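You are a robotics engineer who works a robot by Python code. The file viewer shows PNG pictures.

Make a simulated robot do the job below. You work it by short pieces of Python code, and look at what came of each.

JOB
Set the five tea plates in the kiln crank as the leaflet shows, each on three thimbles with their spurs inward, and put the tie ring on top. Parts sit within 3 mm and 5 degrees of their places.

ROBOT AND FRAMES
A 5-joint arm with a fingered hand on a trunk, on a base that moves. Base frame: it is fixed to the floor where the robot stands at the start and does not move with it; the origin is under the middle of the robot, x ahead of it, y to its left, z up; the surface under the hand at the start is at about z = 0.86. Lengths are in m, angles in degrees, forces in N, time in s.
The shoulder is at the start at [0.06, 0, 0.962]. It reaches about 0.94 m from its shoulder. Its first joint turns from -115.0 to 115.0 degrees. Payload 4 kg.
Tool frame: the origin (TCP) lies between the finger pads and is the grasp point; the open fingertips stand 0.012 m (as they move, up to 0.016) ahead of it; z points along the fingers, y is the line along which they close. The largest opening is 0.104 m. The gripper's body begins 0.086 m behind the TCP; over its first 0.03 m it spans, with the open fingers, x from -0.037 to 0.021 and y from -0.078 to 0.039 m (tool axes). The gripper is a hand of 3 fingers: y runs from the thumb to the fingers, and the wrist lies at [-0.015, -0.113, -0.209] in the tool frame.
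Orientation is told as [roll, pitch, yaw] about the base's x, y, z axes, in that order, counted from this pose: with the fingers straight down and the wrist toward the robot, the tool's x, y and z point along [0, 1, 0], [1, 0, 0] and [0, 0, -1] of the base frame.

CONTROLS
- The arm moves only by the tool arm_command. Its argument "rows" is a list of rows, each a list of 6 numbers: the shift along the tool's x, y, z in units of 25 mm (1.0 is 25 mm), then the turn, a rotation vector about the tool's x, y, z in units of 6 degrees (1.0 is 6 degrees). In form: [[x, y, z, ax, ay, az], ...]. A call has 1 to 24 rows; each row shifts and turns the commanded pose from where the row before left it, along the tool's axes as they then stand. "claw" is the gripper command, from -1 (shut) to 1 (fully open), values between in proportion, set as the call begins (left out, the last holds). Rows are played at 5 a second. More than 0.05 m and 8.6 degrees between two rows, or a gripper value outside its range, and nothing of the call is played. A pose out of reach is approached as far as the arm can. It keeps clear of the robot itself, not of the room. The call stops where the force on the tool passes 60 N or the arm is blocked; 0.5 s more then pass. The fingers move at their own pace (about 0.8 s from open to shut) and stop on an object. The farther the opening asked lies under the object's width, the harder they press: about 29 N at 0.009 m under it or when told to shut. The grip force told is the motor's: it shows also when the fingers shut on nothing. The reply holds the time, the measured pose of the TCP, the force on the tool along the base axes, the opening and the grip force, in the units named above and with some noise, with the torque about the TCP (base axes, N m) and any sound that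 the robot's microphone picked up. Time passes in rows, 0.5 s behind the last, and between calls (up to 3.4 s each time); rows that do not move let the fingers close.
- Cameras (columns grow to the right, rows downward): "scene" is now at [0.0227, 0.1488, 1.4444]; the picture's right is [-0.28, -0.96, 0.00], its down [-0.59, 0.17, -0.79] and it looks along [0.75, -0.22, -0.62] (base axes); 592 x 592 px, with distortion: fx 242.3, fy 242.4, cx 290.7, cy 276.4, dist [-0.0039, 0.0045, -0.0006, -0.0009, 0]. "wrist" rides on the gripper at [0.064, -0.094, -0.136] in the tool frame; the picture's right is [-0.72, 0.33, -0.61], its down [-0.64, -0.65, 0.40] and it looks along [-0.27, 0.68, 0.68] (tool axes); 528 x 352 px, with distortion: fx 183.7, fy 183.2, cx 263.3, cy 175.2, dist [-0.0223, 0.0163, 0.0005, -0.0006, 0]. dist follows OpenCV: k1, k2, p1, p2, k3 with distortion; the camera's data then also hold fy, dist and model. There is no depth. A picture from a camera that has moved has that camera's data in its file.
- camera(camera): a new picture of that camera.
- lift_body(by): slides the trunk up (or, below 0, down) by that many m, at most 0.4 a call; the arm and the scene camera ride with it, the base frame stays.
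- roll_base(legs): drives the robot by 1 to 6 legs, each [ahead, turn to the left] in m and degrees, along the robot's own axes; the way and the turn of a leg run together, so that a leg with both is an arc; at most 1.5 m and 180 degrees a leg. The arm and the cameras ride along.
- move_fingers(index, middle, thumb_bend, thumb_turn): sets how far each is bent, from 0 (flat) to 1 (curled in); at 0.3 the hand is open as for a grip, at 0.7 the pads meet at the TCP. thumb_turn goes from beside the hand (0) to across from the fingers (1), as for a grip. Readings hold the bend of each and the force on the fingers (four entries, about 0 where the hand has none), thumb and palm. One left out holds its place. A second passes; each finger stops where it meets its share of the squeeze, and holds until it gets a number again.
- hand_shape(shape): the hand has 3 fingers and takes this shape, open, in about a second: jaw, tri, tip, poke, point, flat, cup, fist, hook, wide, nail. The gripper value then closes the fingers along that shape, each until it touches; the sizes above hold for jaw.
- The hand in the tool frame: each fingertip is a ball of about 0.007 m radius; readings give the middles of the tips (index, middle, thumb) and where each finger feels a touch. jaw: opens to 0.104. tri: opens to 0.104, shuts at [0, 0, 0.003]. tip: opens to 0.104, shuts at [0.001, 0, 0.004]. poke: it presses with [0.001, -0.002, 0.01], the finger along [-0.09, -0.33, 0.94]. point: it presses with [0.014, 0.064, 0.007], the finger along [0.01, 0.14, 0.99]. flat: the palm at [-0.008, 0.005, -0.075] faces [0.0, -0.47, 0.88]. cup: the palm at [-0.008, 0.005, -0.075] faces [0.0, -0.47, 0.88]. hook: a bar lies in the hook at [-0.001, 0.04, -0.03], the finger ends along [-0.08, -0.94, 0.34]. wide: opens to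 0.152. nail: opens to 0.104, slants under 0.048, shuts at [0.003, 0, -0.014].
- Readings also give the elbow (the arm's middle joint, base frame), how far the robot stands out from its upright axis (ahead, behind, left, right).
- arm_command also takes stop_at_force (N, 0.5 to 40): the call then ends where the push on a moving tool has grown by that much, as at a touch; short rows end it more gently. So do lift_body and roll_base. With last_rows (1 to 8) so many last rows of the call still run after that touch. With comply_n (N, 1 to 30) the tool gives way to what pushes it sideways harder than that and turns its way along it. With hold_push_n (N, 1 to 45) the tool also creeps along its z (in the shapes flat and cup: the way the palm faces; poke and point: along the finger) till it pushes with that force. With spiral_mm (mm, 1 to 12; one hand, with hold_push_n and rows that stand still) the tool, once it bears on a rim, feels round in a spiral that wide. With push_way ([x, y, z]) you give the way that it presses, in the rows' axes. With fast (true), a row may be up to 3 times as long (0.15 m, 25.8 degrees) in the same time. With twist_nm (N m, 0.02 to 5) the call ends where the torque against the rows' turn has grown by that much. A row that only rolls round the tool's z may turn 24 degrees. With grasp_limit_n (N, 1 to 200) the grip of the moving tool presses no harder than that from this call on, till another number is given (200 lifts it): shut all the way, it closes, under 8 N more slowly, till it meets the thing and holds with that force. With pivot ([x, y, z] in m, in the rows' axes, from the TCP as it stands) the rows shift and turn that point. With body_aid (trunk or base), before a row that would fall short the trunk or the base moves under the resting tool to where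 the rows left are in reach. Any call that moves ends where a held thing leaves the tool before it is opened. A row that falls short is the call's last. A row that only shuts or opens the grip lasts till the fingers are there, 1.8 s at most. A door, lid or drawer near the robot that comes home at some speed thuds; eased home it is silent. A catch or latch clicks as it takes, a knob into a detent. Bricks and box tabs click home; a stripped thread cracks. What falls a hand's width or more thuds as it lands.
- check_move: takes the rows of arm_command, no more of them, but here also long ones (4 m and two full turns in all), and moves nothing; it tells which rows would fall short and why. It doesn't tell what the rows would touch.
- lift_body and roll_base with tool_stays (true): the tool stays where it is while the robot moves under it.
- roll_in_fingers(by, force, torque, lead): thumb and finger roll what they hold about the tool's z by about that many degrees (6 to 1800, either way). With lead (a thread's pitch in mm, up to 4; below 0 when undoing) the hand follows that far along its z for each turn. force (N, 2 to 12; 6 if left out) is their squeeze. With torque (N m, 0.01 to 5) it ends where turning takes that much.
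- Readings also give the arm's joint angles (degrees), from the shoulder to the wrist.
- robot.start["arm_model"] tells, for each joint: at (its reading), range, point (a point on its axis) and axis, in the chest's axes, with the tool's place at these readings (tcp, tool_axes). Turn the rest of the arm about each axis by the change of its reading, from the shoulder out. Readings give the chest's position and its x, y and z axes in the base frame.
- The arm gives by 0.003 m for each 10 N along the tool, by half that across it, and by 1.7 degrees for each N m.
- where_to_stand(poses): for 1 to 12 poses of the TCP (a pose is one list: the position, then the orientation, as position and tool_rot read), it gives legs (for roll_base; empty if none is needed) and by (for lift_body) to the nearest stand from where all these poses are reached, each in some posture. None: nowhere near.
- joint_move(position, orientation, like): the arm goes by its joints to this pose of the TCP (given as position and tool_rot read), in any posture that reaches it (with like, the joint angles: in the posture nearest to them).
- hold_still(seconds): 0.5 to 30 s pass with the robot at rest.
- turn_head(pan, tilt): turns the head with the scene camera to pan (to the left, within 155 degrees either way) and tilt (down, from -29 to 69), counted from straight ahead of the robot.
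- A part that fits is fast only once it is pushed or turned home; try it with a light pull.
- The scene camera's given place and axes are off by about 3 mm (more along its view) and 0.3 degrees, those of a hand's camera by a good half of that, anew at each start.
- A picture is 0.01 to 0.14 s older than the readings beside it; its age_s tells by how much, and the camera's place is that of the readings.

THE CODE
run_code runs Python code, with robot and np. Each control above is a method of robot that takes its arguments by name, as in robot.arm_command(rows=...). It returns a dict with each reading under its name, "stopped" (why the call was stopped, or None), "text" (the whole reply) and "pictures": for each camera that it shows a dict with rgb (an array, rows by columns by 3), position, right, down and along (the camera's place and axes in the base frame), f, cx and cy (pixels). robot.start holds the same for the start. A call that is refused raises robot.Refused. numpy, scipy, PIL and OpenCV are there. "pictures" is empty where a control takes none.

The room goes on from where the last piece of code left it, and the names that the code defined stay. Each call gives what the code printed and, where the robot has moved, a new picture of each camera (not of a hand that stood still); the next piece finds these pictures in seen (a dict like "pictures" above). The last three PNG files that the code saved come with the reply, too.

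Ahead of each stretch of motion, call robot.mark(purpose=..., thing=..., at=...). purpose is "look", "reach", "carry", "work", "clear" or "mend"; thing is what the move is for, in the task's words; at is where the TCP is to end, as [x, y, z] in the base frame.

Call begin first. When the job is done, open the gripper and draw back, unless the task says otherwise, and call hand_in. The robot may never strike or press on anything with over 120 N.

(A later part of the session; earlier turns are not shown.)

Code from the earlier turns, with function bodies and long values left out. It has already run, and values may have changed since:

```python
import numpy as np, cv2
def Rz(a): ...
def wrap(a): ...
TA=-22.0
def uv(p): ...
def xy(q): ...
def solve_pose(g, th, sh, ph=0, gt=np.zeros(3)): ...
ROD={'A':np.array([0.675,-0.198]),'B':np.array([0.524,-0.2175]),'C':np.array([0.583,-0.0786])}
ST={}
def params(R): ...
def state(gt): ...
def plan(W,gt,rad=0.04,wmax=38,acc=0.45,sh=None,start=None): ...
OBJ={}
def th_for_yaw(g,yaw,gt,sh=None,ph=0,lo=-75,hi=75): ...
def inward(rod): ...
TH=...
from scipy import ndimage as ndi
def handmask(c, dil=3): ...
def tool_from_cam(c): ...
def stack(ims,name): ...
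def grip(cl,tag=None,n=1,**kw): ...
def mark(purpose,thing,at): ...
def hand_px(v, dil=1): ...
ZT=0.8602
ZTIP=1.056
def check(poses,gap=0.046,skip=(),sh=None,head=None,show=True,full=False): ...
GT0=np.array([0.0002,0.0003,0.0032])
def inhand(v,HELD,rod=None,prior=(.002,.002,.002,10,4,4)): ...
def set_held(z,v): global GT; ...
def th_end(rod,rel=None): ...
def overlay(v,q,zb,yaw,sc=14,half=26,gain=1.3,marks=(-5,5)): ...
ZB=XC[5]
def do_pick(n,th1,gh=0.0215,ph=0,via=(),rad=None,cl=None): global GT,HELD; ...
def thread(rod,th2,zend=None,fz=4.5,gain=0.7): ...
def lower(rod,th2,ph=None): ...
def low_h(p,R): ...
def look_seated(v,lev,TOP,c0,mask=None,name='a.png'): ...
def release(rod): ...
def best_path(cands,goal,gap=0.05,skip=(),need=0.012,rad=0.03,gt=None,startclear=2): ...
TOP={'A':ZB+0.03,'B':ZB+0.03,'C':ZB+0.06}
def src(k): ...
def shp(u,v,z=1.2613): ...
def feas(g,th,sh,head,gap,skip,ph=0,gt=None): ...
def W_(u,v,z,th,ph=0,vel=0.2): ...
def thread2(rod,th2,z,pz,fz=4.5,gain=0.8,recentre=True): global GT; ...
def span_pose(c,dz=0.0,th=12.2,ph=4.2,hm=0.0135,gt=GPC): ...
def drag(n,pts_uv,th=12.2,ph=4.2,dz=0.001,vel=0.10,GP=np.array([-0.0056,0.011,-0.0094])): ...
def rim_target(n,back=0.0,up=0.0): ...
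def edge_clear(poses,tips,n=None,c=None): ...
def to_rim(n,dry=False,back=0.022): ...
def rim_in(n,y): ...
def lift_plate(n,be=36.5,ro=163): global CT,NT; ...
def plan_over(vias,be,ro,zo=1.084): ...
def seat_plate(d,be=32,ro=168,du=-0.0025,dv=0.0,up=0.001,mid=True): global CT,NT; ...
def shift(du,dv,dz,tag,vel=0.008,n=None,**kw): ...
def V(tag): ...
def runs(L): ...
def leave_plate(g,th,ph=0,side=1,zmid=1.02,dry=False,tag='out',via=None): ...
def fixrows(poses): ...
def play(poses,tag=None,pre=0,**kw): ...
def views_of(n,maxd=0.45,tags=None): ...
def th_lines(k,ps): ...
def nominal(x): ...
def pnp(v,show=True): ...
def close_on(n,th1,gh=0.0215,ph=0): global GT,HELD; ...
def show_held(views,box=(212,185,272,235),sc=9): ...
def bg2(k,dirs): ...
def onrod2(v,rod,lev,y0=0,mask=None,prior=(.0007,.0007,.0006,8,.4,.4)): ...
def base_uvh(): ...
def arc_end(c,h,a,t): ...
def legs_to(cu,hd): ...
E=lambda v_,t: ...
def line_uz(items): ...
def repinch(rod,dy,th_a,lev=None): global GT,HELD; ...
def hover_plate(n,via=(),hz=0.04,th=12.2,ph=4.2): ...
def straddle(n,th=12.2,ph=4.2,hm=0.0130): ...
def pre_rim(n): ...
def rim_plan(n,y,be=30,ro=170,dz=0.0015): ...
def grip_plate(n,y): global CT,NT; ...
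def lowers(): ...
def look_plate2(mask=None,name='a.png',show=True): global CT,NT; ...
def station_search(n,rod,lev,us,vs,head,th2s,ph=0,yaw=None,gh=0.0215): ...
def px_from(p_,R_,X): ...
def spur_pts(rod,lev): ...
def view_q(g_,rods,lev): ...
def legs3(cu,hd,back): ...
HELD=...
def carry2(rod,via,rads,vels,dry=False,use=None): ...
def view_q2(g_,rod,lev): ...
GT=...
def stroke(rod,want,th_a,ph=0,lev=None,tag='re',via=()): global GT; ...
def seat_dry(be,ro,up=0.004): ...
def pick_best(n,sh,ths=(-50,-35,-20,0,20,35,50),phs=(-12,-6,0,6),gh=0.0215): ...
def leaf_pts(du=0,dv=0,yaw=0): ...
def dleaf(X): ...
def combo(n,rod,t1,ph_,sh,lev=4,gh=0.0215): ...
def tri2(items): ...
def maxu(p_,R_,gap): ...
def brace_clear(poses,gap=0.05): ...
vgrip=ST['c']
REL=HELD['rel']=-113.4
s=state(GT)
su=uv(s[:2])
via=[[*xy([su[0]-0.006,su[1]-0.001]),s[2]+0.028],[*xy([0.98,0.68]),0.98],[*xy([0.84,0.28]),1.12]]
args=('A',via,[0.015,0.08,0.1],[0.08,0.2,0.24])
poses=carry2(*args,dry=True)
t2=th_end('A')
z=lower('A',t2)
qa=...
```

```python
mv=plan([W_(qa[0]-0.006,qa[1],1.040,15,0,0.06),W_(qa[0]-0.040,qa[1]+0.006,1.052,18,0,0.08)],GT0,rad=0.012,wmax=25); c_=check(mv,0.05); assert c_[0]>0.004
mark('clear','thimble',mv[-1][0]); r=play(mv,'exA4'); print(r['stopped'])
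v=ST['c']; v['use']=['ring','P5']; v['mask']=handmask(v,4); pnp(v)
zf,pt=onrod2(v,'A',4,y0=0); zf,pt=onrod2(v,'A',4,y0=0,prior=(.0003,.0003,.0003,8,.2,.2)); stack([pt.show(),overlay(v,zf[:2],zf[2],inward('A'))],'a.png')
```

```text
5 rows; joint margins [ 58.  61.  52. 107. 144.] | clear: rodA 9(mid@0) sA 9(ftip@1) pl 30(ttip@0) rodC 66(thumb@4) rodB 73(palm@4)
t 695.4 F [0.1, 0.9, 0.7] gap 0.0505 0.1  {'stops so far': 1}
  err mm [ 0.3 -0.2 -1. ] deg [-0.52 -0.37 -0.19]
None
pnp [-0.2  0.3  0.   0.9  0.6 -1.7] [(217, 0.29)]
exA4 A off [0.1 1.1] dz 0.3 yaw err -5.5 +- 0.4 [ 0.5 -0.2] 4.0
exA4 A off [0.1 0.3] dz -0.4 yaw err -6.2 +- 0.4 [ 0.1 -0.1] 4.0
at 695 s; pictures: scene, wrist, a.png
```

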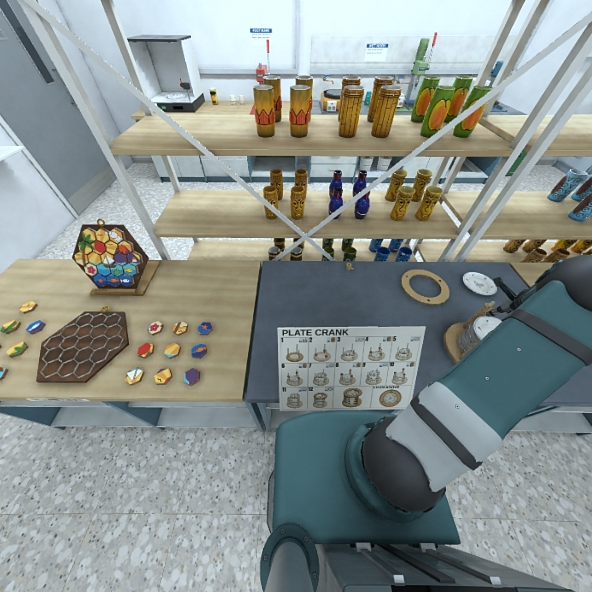

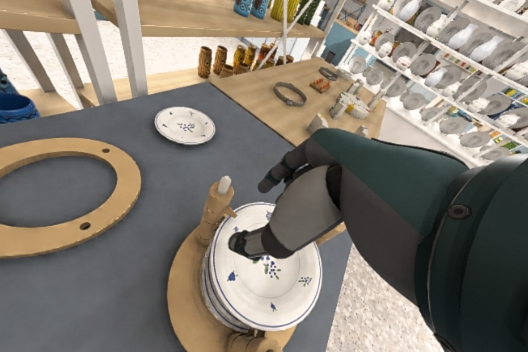

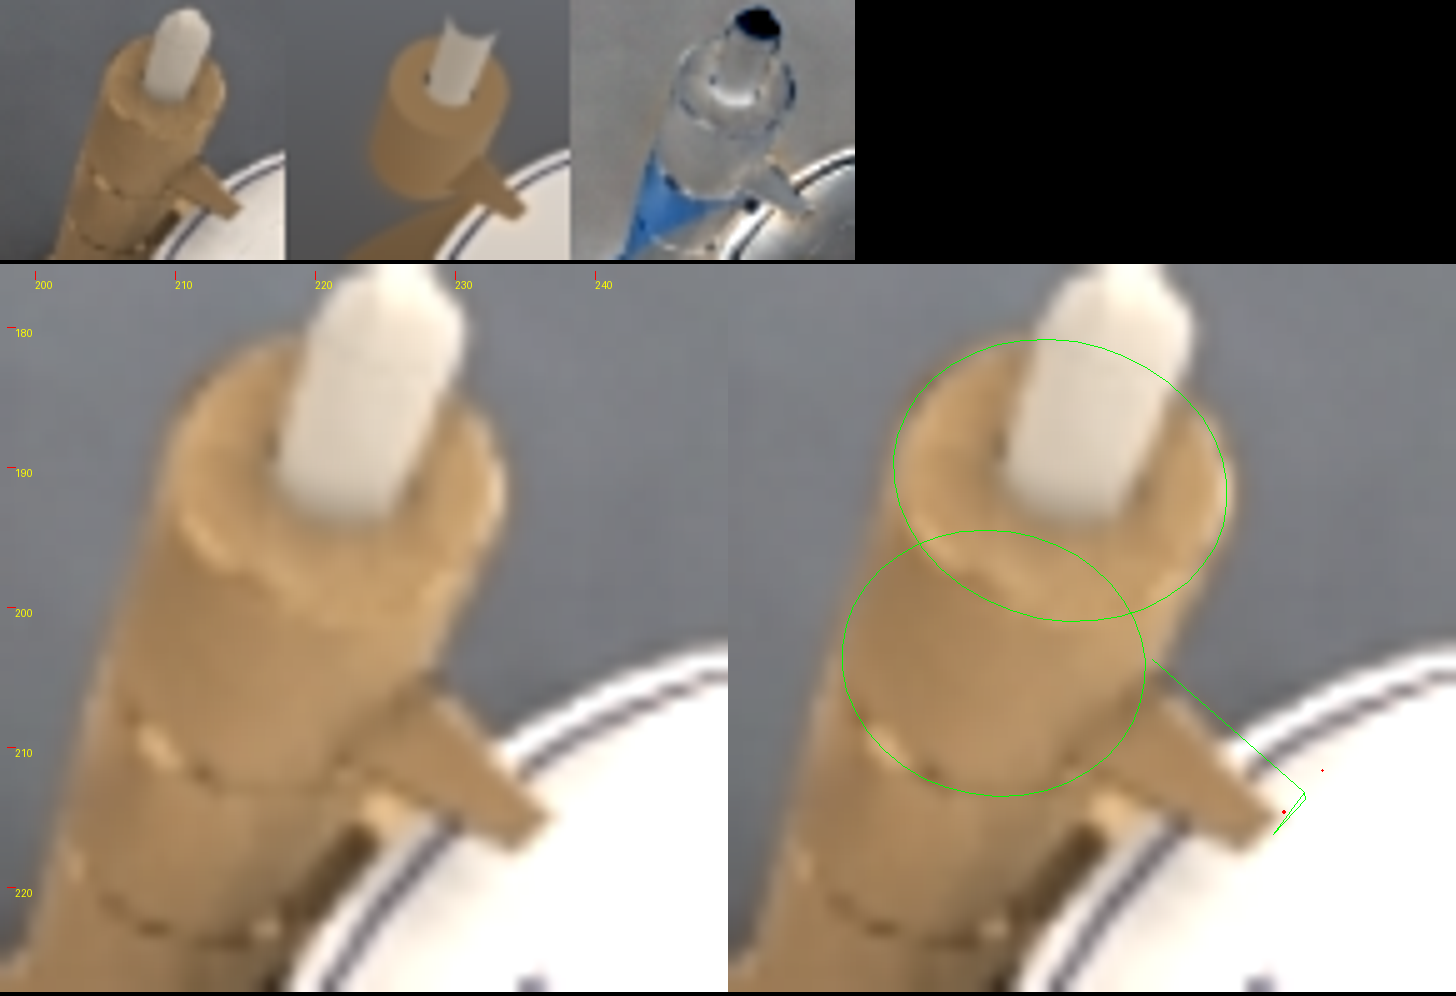

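```python
def stroke(rod,want,th_a,ph=0,lev=None,tag='re',via=(),gh=0.023):
    global GT
    lev=ST['lev'] if lev is None else lev; q=ROD[rod]; zg=ZB+0.03*lev+gh
    mv=plan([list(w) for w in via]+[[*q,zg,th_a,ph,0.05]],GT0,wmax=25,rad=0.012); c_=check(mv,0.05); assert c_[0]>0.004 and c_[1]>1
    mark('mend','thimble',mv[-1][0]); r=play(mv+[mv[-1]],tag+rod,stop_at_force=4); assert r['stopped'] is None
    v=ST['c']; v['use']=[n for n in('ring','P5') if n in OBJ]; v['mask']=handmask(v,4); pnp(v)
    p_,R_=tool_from_cam(v); off=Rz(-params(R_)[0])[:2,:2]@((p_+R_@GT0)[:2]-q); print('pinch-rod along/across mm',(off*1000).round(1))
    if abs(off[1])>0.0019 or abs(off[0])>0.003: print('not centred'); return False
    dy=(want-3000*off[1]-1.1)/0.83
    grip(-1,'regrip'+rod,grasp_limit_n=5); yw=params(ST['R'])[0]; s=state(GT0); GT=ST['R'].T@(np.r_[q,s[2]]-ST['p'])
    th_b=th_for_yaw(np.r_[q,s[2]],yw+dy,GT,ph=ph); print('dy',dy,'theta',s[3],'->',th_b)
    poses=plan([[*q,s[2],th_b,ph,0.02]],GT,wmax=12); c_=check(poses,0.026,skip=['s'+rod]); assert c_[0]>0.003
    play(poses+[poses[-1]],'turn'+rod); print('turned',round(params(ST['R'])[0]-yw,1)); return True
if stroke('A',6,29,via=[W_(qa[0]-0.008,qa[1],1.040,26,0,0.06)]):
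    release('A')
    mv=plan([W_(qa[0]-0.006,qa[1],1.040,21,0,0.06),W_(qa[0]-0.040,qa[1]+0.006,1.052,18,0,0.08)],GT0,rad=0.012,wmax=25); c_=check(mv,0.05); assert c_[0]>0.004
    mark('clear','thimble',mv[-1][0]); r=play(mv,'exA4b'); print(r['stopped'])
    v=ST['c']; v['use']=['ring','P5']; v['mask']=handmask(v,4); pnp(v)
    zf,pt=onrod2(v,'A',4,y0=0); zf,pt=onrod2(v,'A',4,y0=0,prior=(.0003,.0003,.0003,8,.2,.2)); stack([pt.show(),overlay(v,zf[:2],zf[2],inward('A'))],'a.png')
```

```text
6 rows; joint margins [ 58.  61.  52. 108. 129.] | clear: sA 10(ftip@4) rodA 14(mid@5) pl 30(ttip@5) rodC 63(flange@5) rodB 67(palm@5)
t 698.1 F [-0.6, -0.1, -0.4] gap 0.0505 0.0  {'stops so far': 1}
  err mm [-0.3  1.1 -0.5] deg [0.29 0.21 0.18]
pnp [-0.  -0.   0.1  1.1  0.4 -3.3] [(213, 0.32)]
pinch-rod along/across mm [-1.  -0.7]
t 700.0 stop None p [0.6688, -0.2015, 1.0269] [28.7, 0.2, -106.7] F [-1.1, -1.3, 0.4] [0.0, 0.02, -0.02] gap 0.0177 5.4
  tips [[-0.0001, 0.016, 0.0048], [-0.0094, -0.0027, -0.0522], [0.0, -0.0196, 0.0033]] ff [6.5, 0.1, 0.0, 0.0, 4.8, 0.0]
dy 8.423330844341953 theta 28.71055794509035 -> 19.996860329742773
6 rows; joint margins [ 60.  67.  56. 110. 131.] | clear: rodA 6(ttip@5) pl 27(ttip@5) rodC 66(flange@0) rodB 68(palm@0) sB 72(palm@0)
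t 701.6 F [0.0, -3.7, 0.8] gap 0.0165 5.1  {'stops so far': 1}
  err mm [0.7 1.5 0.4] deg [-0.1  -0.12 -0.01]
turned 8.4
gap 0.0505 [0.0, 0.0, 0.0, 0.1, 0.0, 0.0]
5 rows; joint margins [ 58.  61.  52. 113. 140.] | clear: sA 8(ftip@0) rodA 13(mid@0) pl 32(ttip@0) rodC 66(thumb@4) rodB 73(palm@4)
t 704.3 F [-0.3, 0.0, -0.3] gap 0.0507 0.2  {'stops so far': 1}
  err mm [-0.3 -0.7  0.9] deg [-0.19 -0.1  -0.06]
None
pnp [-0.7 -0.5 -0.1  1.3  0.6 -1.8] [(228, 0.43)]
exA4b A off [-0.2  1.2] dz -0.1 yaw err 2.3 +- 0.4 [ 0.7 -0.1] 4.1
exA4b A off [-0.2  0.7] dz -0.4 yaw err 1.9 +- 0.4 [ 0.1 -0.1] 4.1
at 704 s; pictures: scene, wrist, a.png
```

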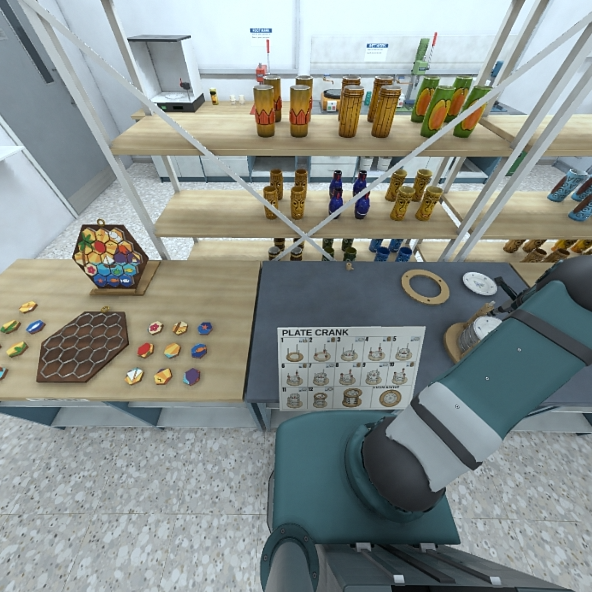

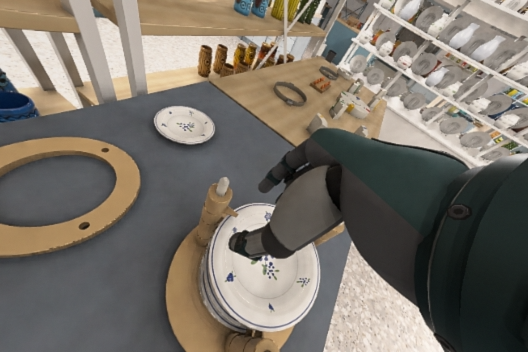

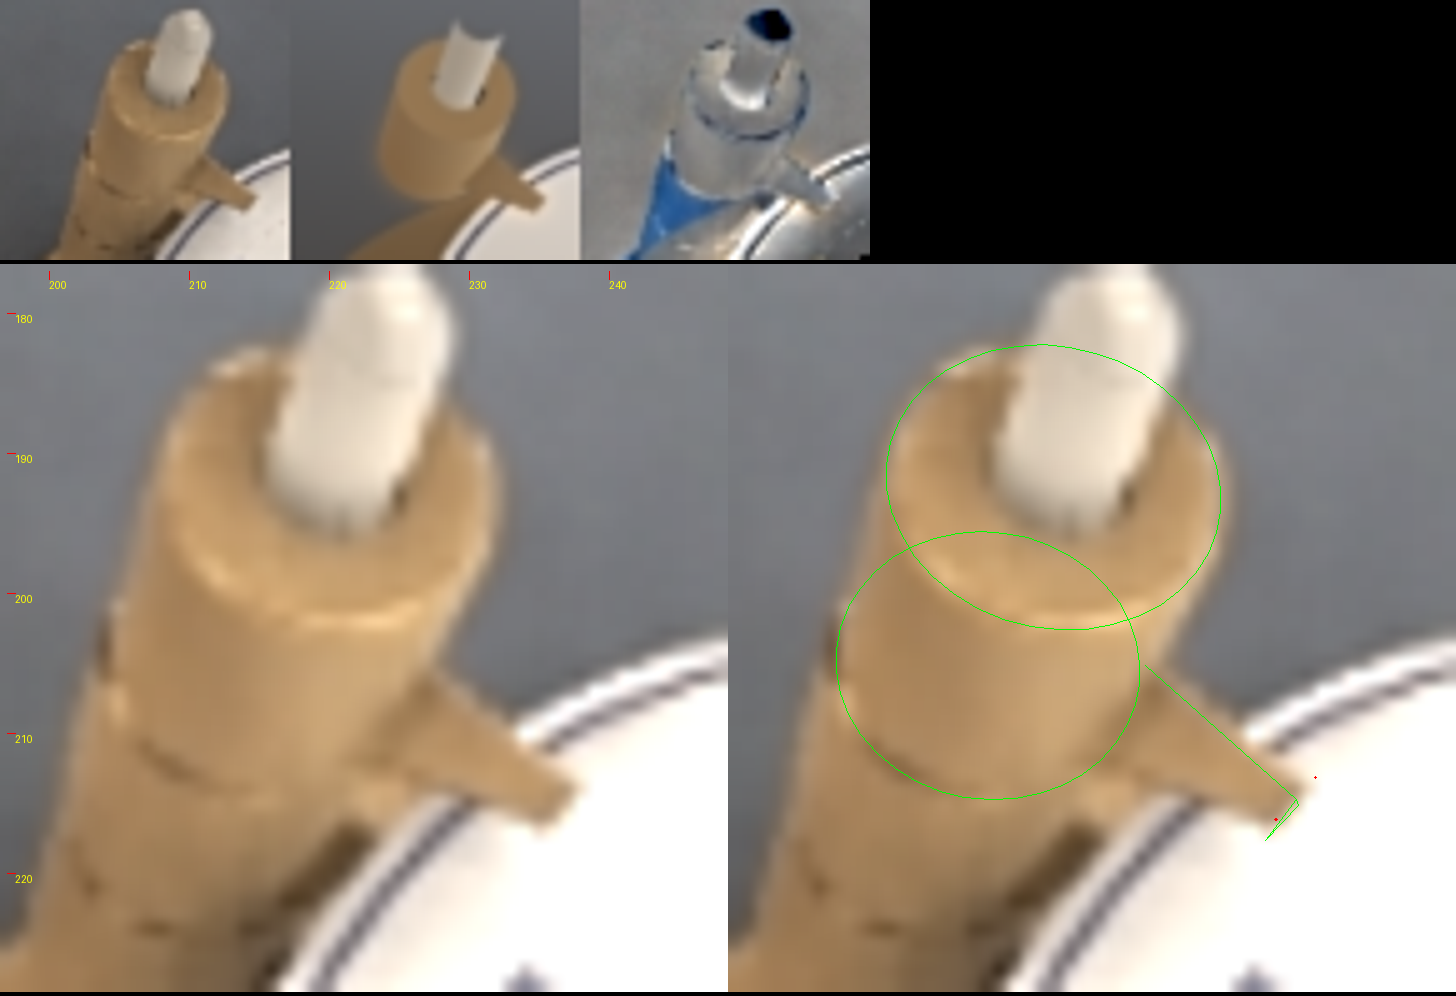

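```python
q=uv(TH['M4'][:2]); print(TH['M4'][2]-TA)
for t1,ph_ in ((45,0),(50,0),(50,5),(54,5),(50,8)):
    combo('M4','C',t1,ph_,ST['sh'],gh=0.0215)
    W=[W_(qa[0]-0.04,qa[1]+0.02,1.095,22,0,0.12),W_(0.80,0.24,1.10,32,0,0.24),W_(0.99,0.44,1.0,t1,ph_,0.24),W_(q[0]-0.006,q[1]-0.001,0.93,t1,ph_,0.15),W_(q[0],q[1],ZT+0.0215,t1,ph_,0.06)]
    mv=plan(W,GT0,rad=[0.03,0.1,0.08,0.02,0]); check(mv,0.05,skip=['M4']); print(brace_clear(mv))
for ph_ in (0,5,8):
  for t2 in (-60,-68,-76,-84):
    p_,R_,yw,al=solve_pose(np.r_[ROD['C'],ZB+0.12+0.021],t2,ST['sh'],ph_,GT0); print(ph_,t2,round(yw-TA,1),end=' '); check([(p_,R_)],0.05,skip=['sC','rodC'])
```

```text
-125.67401285896506
M4 C t1 45 ph 0 pick 13 table:ttip rel -72 | t2 -84.0 err -9.1 17 leaf:wrist | top 22 rodC:thumb
20 rows; joint margins [ 58.  53.  43.  98. 113.] | clear: table 13(ttip@19) rodA 28(ftip@0) sA 32(ftip@0) leaf 43(fore@19) pl 61(ttip@0)
(0.0445, 'ftip', 19)
M4 C t1 50 ph 0 pick 13 table:ttip rel -70 | t2 -84.0 err -6.8 17 leaf:wrist | top 22 rodC:thumb
20 rows; joint margins [ 58.  53.  43.  92. 109.] | clear: table 13(ttip@19) rodA 28(ftip@0) sA 32(ftip@0) leaf 37(fore@19) pl 61(ttip@0)
(0.0456, 'ftip', 19)
M4 C t1 50 ph 5 pick 11 table:ftip rel -67 | t2 -84.0 err -3.9 19 rodC:ftip | top 21 rodC:thumb
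20 rows; joint margins [ 58.  53.  43.  97. 104.] | clear: table 11(ftip@19) rodA 28(ftip@0) sA 32(ftip@0) leaf 41(fore@19) pl 61(ttip@0)
(0.0467, 'ftip', 19)
M4 C t1 54 ph 5 pick 11 table:ftip rel -66 | t2 -84.0 err -2.6 19 rodC:ftip | top 22 rodC:thumb
20 rows; joint margins [ 58.  53.  43.  92. 101.] | clear: table 11(ftip@19) rodA 28(ftip@0) sA 32(ftip@0) leaf 35(fore@19) pl 61(ttip@0)
(0.0474, 'ftip', 19)
M4 C t1 50 ph 8 pick 9 table:ftip rel -66 | t2 -81.0 err -1.9 18 rodC:ftip | top 21 rodC:thumb
20 rows; joint margins [ 58.  53.  43. 100. 102.] | clear: table 9(ftip@19) rodA 28(ftip@0) sA 32(ftip@0) leaf 43(fore@19) pl 61(ttip@0)
(0.0476, 'ftip', 19)
0 -60 -2.1 1 rows; joint margins [ 61.  60.  17.  57. 101.] | clear: rodC 17(mid@0) pl 23(ftip@0) leaf 52(wrist@0) sA 101(ftip@0) rodA 110(ftip@0)
0 -68 0.1 1 rows; joint margins [61. 64. 17. 46. 96.] | clear: rodC 21(mid@0) pl 24(ftip@0) leaf 40(wrist@0) sA 102(ftip@0) rodA 111(ftip@0)
0 -76 1.6 1 rows; joint margins [61. 69. 18. 35. 91.] | clear: pl 24(ftip@0) rodC 24(mid@0) leaf 29(wrist@0) sA 102(ftip@0) rodA 111(ftip@0)
0 -84 2.4 1 rows; joint margins [61. 75. 19. 26. 86.] | clear: leaf 17(wrist@0) pl 24(ftip@0) rodC 26(mid@0) table 94(cam@0) sA 103(ftip@0)
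5 -60 -0.1 1 rows; joint margins [61. 59. 18. 62. 97.] | clear: rodC 17(mid@0) pl 21(ftip@0) leaf 55(wrist@0) sA 102(ftip@0) rodA 111(ftip@0)
5 -68 1.6 1 rows; joint margins [61. 63. 17. 51. 92.] | clear: rodC 21(mid@0) pl 21(ftip@0) leaf 43(wrist@0) sA 102(ftip@0) rodA 111(ftip@0)
5 -76 2.6 1 rows; joint margins [61. 68. 17. 40. 86.] | clear: pl 21(ftip@0) rodC 24(mid@0) leaf 31(wrist@0) sA 103(ftip@0) rodA 112(ftip@0)
5 -84 3.0 1 rows; joint margins [61. 73. 19. 30. 82.] | clear: leaf 20(wrist@0) pl 21(ftip@0) rodC 26(mid@0) table 103(cam@0) sA 103(ftip@0)
8 -60 1.3 1 rows; joint margins [61. 58. 18. 65. 94.] | clear: rodC 18(mid@0) pl 19(ftip@0) leaf 56(wrist@0) sA 102(ftip@0) rodA 111(ftip@0)
8 -68 2.7 1 rows; joint margins [61. 62. 17. 54. 89.] | clear: pl 20(ftip@0) rodC 21(mid@0) leaf 45(wrist@0) sA 103(ftip@0) rodA 112(ftip@0)
8 -76 3.3 1 rows; joint margins [61. 67. 17. 43. 84.] | clear: pl 20(ftip@0) rodC 24(mid@0) leaf 33(wrist@0) sA 103(ftip@0) rodA 112(ftip@0)
8 -84 3.4 1 rows; joint margins [61. 72. 18. 32. 79.] | clear: pl 20(ftip@0) leaf 22(wrist@0) rodC 26(mid@0) sA 103(ftip@0) table 108(cam@0)
at 704 s; pictures: none, as the robot has not moved
```

```python
t1,ph_=53,6
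W=[W_(qa[0]-0.04,qa[1]+0.02,1.095,22,0,0.12),W_(0.80,0.24,1.10,32,2,0.24),W_(0.99,0.44,1.0,t1,ph_,0.24),W_(q[0]-0.006,q[1]-0.001,0.932,t1,ph_,0.15)]
mv=plan(W,GT0,rad=[0.03,0.1,0.08,0]); c_=check(mv,0.05); assert c_[0]>0.012
mark('reach','thimble',np.r_[TH['M4'][:2],ZT+0.0215]); play(mv,'hovM4')
Y4=TH['M4'][2]; Q4=np.array(TH['M4'][:2]); yw=params(ST['R'])[0]
TH['M4'][:2]=Q4+Rz(yw)[:2,:2]@[0,0.0008]
ok=do_pick('M4',t1,gh=0.0212,ph=ph_); vgrip=ST['c']; print(ok,HELD,wrap(Y4-params(ST['R'])[0]))
```

```text
17 rows; joint margins [ 58.  53.  44.  95. 101.] | clear: rodA 28(ftip@0) sA 32(ftip@0) M4 32(ftip@16) pl 60(ttip@0) table 60(ftip@16)
t 708.2 F [-0.7, 0.0, 0.3] gap 0.0507 0.0  {'stops so far': 1}
  err mm [ 0.2  1.8 -0.9] deg [0.13 0.37 0.13]
5 rows; joint margins [101.  70.  53.  98. 101.] | clear: table 10(ftip@4) leaf 37(fore@4) shelf 77(finger@0) ring 153(palm@4) rodC 323(fore@4)
t 709.6 F [-0.1, -0.7, -1.3] gap 0.0507 0.1  {'stops so far': 1}
  err mm [1.6 0.5 1.1] deg [-0.16 -0.28  0.08]
 before [   1.1447    0.0562 -140.3873] 2.4 off along/across mm [-0.3 -1.8] h 0.0223 rms 2.4
t 711.5 stop None p [1.1434, 0.0551, 0.8843] [53.2, 5.8, -81.8] F [-0.6, -1.5, 0.1] [-0.02, -0.03, 0.01] gap 0.019 6.4
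  tips [[-0.0001, 0.0173, 0.004], [-0.0079, -0.0029, -0.0523], [0.0004, -0.0188, 0.0024]] ff [6.0, 0.1, 0.1, 0.0, 6.1, 0.1]
 after [   1.1439    0.0556 -126.1906] 1.6 2.7 {'n': 'M4', 'gt': array([-0.0011,  0.    ,  0.0015]), 'h': 0.02222929507514393, 'rel': -44.33515606380064, 'th': 53.21566579814826, 'ph': 5.804651219866358, 'rel0': -58.531879248637026}
True {'n': 'M4', 'gt': array([-0.0011,  0.    ,  0.0015]), 'h': 0.02222929507514393, 'rel': -44.33515606380064, 'th': 53.21566579814826, 'ph': 5.804651219866358, 'rel0': -58.531879248637026} -65.81854498602063
at 711 s; pictures: scene, wrist, b.png
```

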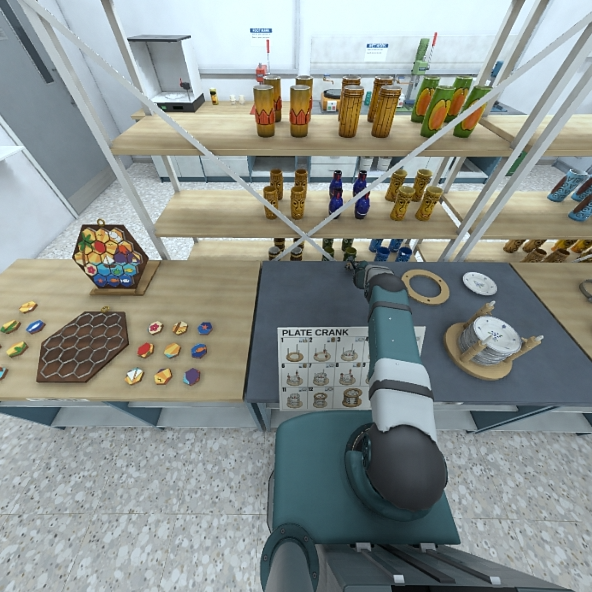

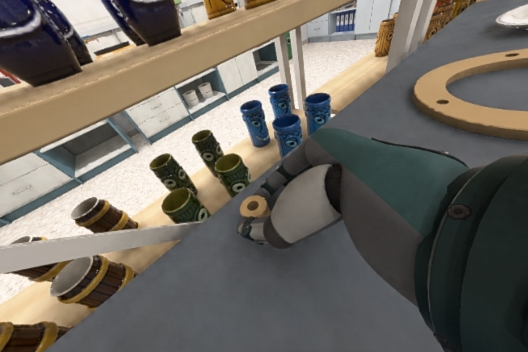

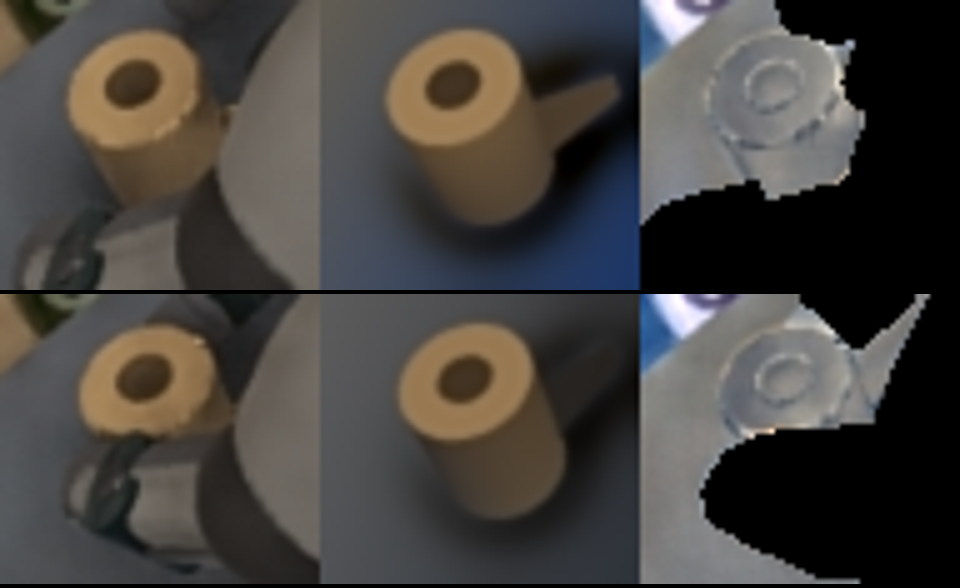

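```python
REL=HELD['rel']=-64.0; s=state(GT); su=uv(s[:2])
via=[[*xy([su[0]-0.006,su[1]-0.001]),s[2]+0.028],[*xy([0.96,0.42]),0.98],[*xy([0.74,0.24]),1.125]]
args=('C',via,[0.015,0.08,0.1],[0.08,0.2,0.24])
z,pz=carry2(*args); show_held([vgrip,ST['c']])
```

```text
18 rows; joint margins [ 54.  44.  15.  76. 101.] | clear: table 21(ftip@0) rodC 24(ftip@17) leaf 44(fore@0) sC 74(ftip@17) pl 84(ftip@17)
held (0.0308, 'rodC', 15)
t 715.6 F [-0.2, 0.0, -0.2] gap 0.0187 6.2  {'stops so far': 1}
  err mm [-0.1 -0.9 -1.4] deg [ 0.09 -0.18 -0.15]
pnp [-0.6 -0.3  0.4 -0.3  0.3 -2.1] [(231, 0.29)]
in tool [-0.0043  0.0008 -0.0015] rel -69.7 +- 4.3 yaw -199.4 tilt [ 4.1 -6.3] rms 3.3
bottom-rod mm [-2.   2.5] state-rod [-0.7 -1.3] 1.0851618341050489
at 716 s; pictures: scene, wrist, a.png, b.png
```

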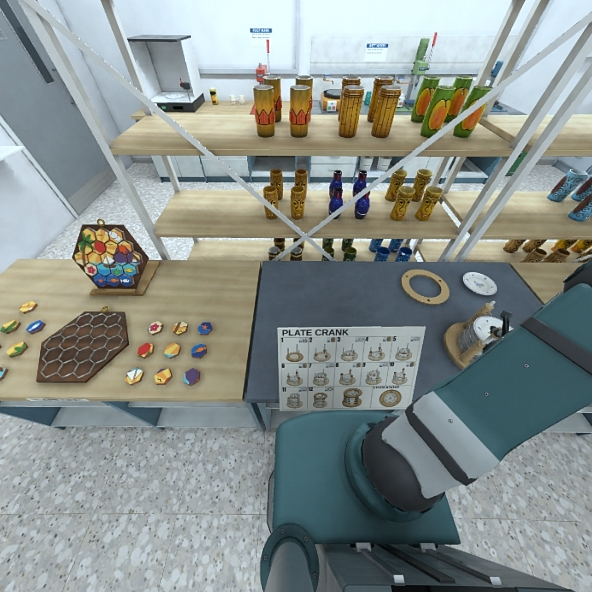

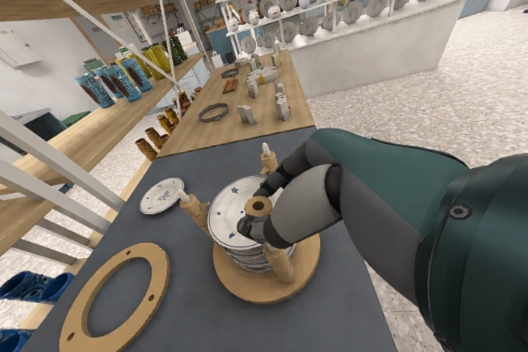

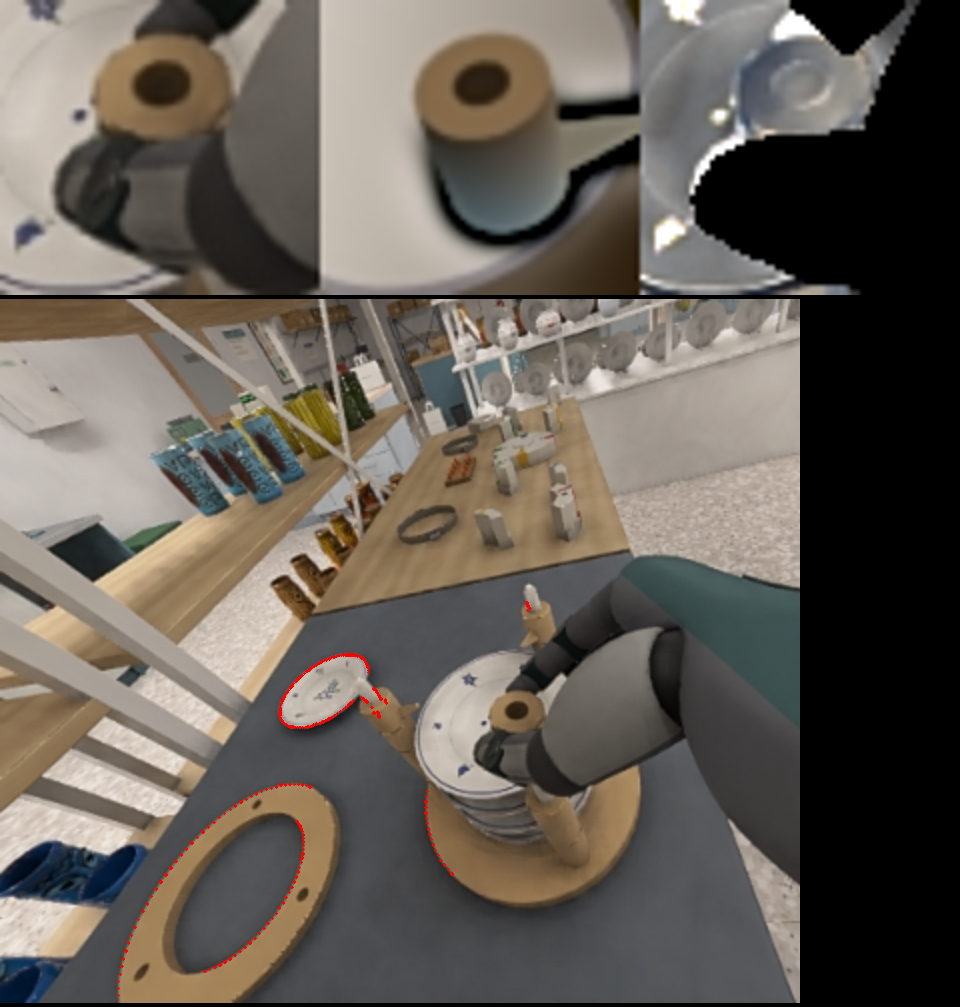

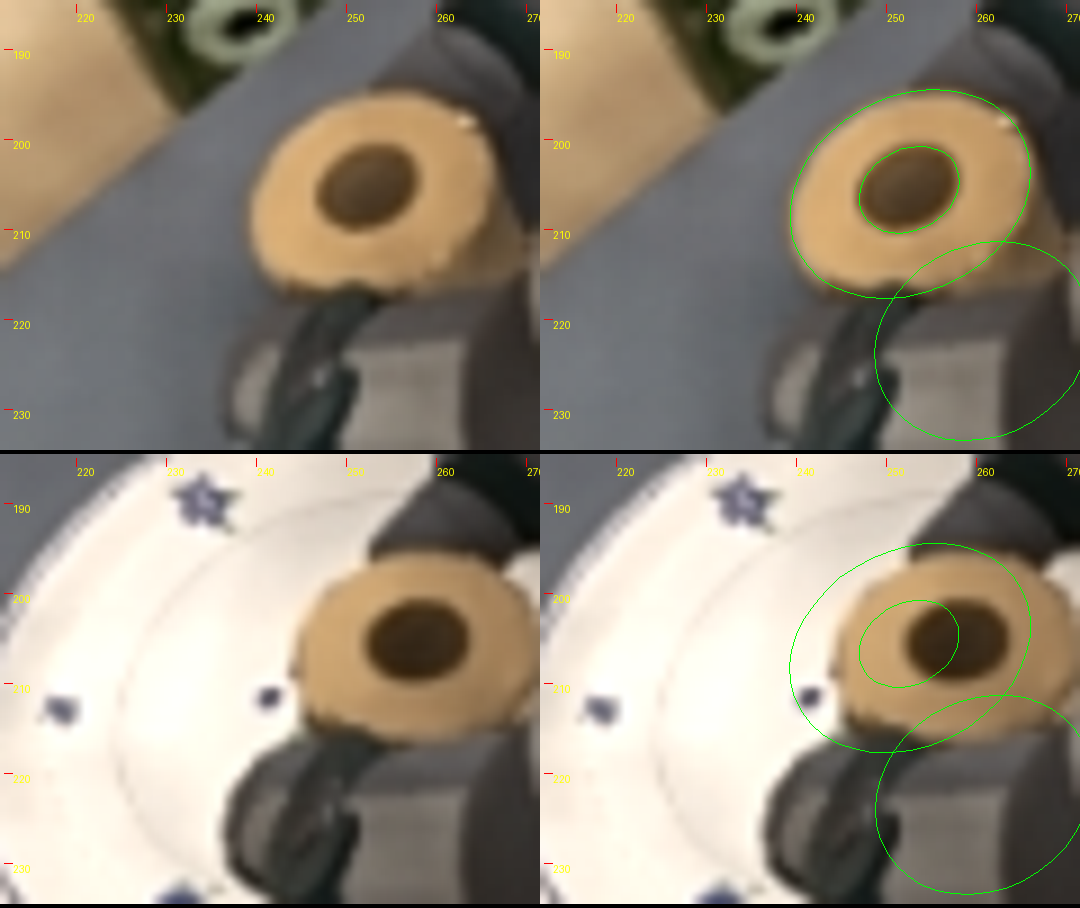

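```python
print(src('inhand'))
v=ST['c']; H2=dict(HELD); p_,R_=tool_from_cam(v); g=p_+R_@GT0; H2['gt']=R_.T@(np.r_[z[:2],g[2]]-p_); H2['h']=HELD['h']+g[2]-z[2]; print(H2)
z_,pt,pz_=inhand(v,H2); print('bottom-rod mm',((np.array(pz_[:2])-ROD['C'])*1000).round(1),'centre-rod',((z_[:2]-ROD['C'])*1000).round(1),pz_[2]-ZTIP)
stack([pt.show()],'a.png')
```

```text
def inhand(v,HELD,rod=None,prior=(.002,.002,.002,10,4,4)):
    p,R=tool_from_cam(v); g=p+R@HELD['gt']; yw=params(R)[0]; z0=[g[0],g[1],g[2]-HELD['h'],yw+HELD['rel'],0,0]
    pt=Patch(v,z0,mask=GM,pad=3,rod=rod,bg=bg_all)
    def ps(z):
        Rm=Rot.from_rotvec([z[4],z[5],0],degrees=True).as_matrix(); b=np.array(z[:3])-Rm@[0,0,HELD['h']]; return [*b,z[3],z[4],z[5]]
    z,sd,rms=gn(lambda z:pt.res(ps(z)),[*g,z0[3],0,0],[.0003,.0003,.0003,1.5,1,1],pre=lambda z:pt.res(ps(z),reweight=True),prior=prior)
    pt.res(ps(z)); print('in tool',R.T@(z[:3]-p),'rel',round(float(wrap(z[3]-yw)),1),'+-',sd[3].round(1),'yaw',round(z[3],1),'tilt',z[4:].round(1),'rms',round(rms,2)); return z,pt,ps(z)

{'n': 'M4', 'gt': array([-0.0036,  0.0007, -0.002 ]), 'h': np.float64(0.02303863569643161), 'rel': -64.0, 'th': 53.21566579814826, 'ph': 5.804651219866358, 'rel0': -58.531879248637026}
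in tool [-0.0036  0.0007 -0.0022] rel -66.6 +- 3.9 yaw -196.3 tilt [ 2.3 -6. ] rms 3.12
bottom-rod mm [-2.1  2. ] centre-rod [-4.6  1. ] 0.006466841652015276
at 716 s; pictures: a.png
```

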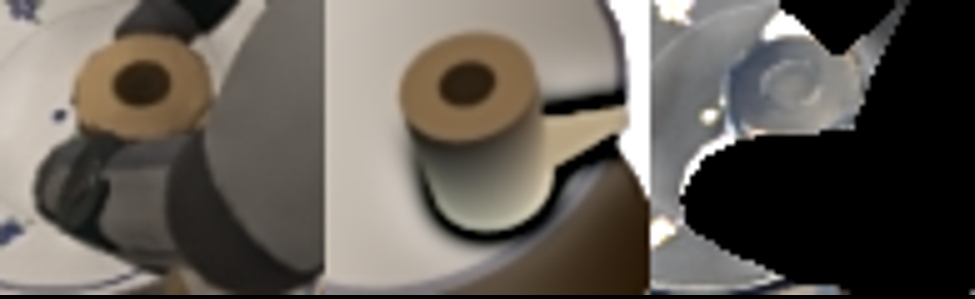

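```python
HELD['h']=H2['h']; GT=HELD['gt']=H2['gt']
z=thread2('C',HELD['th'],z_,pz_,gain=0.9)
```

```text
held [-0.0037  0.0007 -0.0021] 0.0228 -66.6
11 rows; joint margins [ 54.  49.  16.  69. 101.] | clear: rodC 18(mid@10) pl 33(ftip@10) sB 92(finger@10) rodB 98(finger@10) leaf 99(wrist@10)
t 718.3 F [1.24, -0.23, 0.54] gap 0.0191 5.5  {'stops so far': 1}
  err mm [-0.3  0.3  0.1] deg [0.2  0.21 0.06]
pnp [-0.8 -0.5  0.1  0.4  0.5 -0.6] [(235, 0.3)]
state-rod [-1.1 -0.2] [ 1.0363 52.8888  5.8271] ff [5.6, 0.0, 0.0, 0.1, 6.1, 0.0] [[0.0, 0.0156, 0.004], [-0.0079, -0.002, -0.0584], [-0.0007, -0.0181, 0.0028]] yaw err by rel -113.4
in tool [-0.003  -0.     -0.0029] rel -77.1 +- 6.2 yaw -206.2 tilt [1.3 0.1] rms 3.23
yaw err -123.9 off [-0.9  0.4]
at 718 s; pictures: scene, wrist, a.png
```

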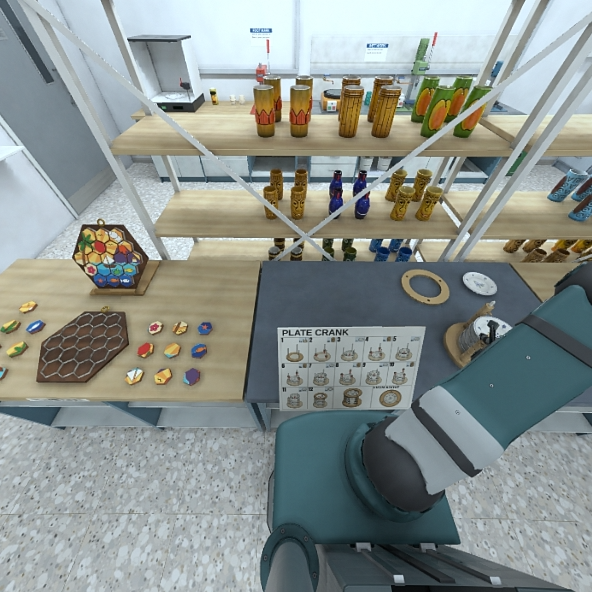

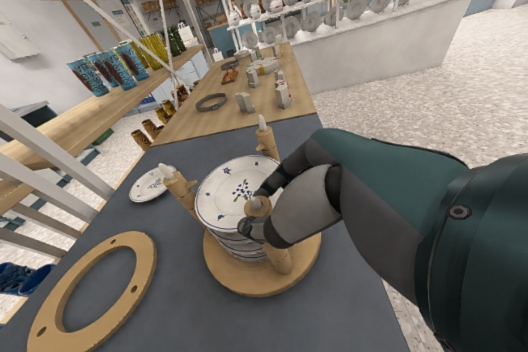

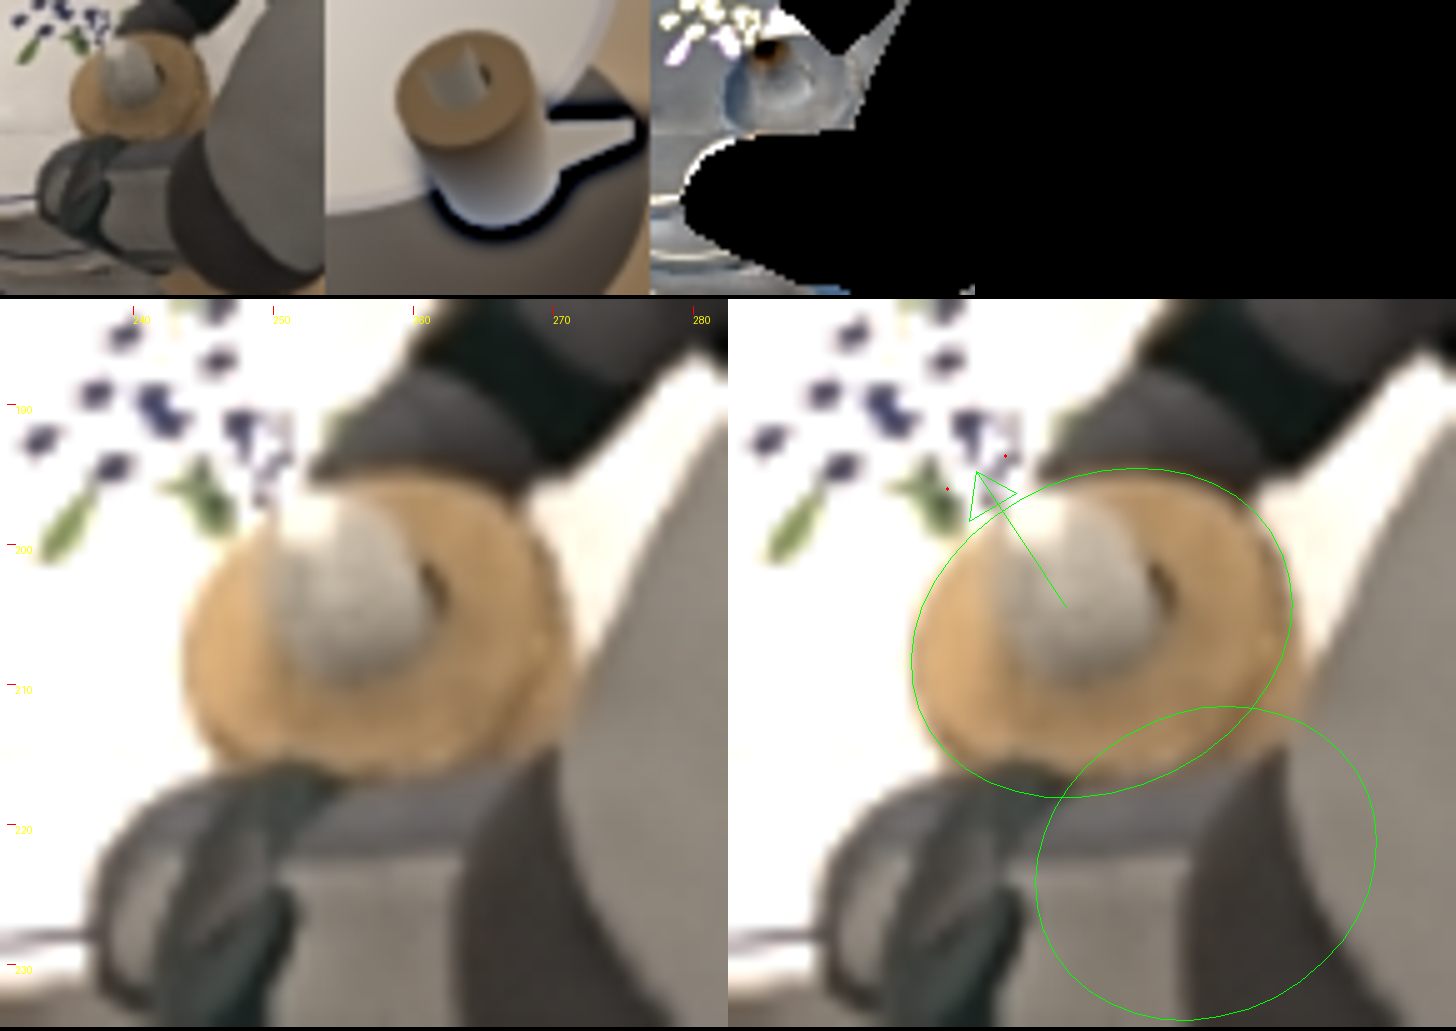

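```python
print(state(GT), ROD['C'], GT)
mark('carry','thimble',np.r_[ROD['C'],ZB+0.12+HELD['h']])
z=lower('C',53)
print(ST['r']['text'][:900])
```

```text
[ 0.5792 -0.082   1.0363 52.8888  5.8271] [ 0.5803 -0.0818] [-0.0037  0.0007 -0.0021]
t 720.3 F [-0.7, -1.0, 0.9] gap 0.0205 6.6 STOP stopped in row 7: the force on the tool changed by as much as was aske {'stops so far': 1}
  err mm [-0.3 -0.   3.4] deg [-0.23 -0.02  0.04]
pnp [ 0.  -0.5  0.3  0.7 -0.4 -1.3] [(226, 0.26)]
seat: state-rod [-0.2 -0.5] z-zs mm -1.2 [53.1525  5.6865] yaw err by rel -113.3
C off mm [0.1 0.3] zb 1.002 yaw err -0.1 +- 1.5 tilt [ 0.2 -0.1] rms 3.12
t: 720.3
position: [0.5837, -0.0831, 1.0256]
tool_rot: [53.1, 5.7, -129.0]
wrist_force: [-0.7, -1.0, 0.9]
ft_torque: [-0.02, 0.02, 0.02]
finger_gap: 0.0205
grip_force: 6.6
shape: tip
bend: [0.63, 1.0, 0.62, 1.0]
finger forces: [7.4, 0.1, 0.1, 0.0, 5.7, 0.0]
fingertips: [[0.0004, 0.0162, 0.003], [-0.0079, -0.002, -0.0584], [-0.0007, -0.0181, 0.0028]]
touch: [[-0.0009, 0.0125, 0.0032], -, [-0.0003, -0.0115, 0.003]]
joint angles: [58.2, 41.4, 0.0, 128.1, 0.0, -47.2, 70.6]
elbow: [0.4928, 0.2039, 1.4905]
joints allow a turn about the tool's z of: [0.0, 0.0]
trunk travel left (down, up): [-0.775, 0.215]
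robot x, y, heading: [0.3944, 0.4768, -21.7]
stands out: [0.406, 0.286, 0.326, 0.489]
chest position: [0.3922, 0.4758, 1.2614]
chest axes: [[0.9297, -0.3684, 0.0001], [0.3684, 0.9297, 0.0002], [-0.0001, -0.0001, 1.0]]
head pan, tilt: [0.0, 48.1]
stops so far: 1
stopped in row 7: the force on t
at 720 s; pictures: scene, wrist, a.png
```

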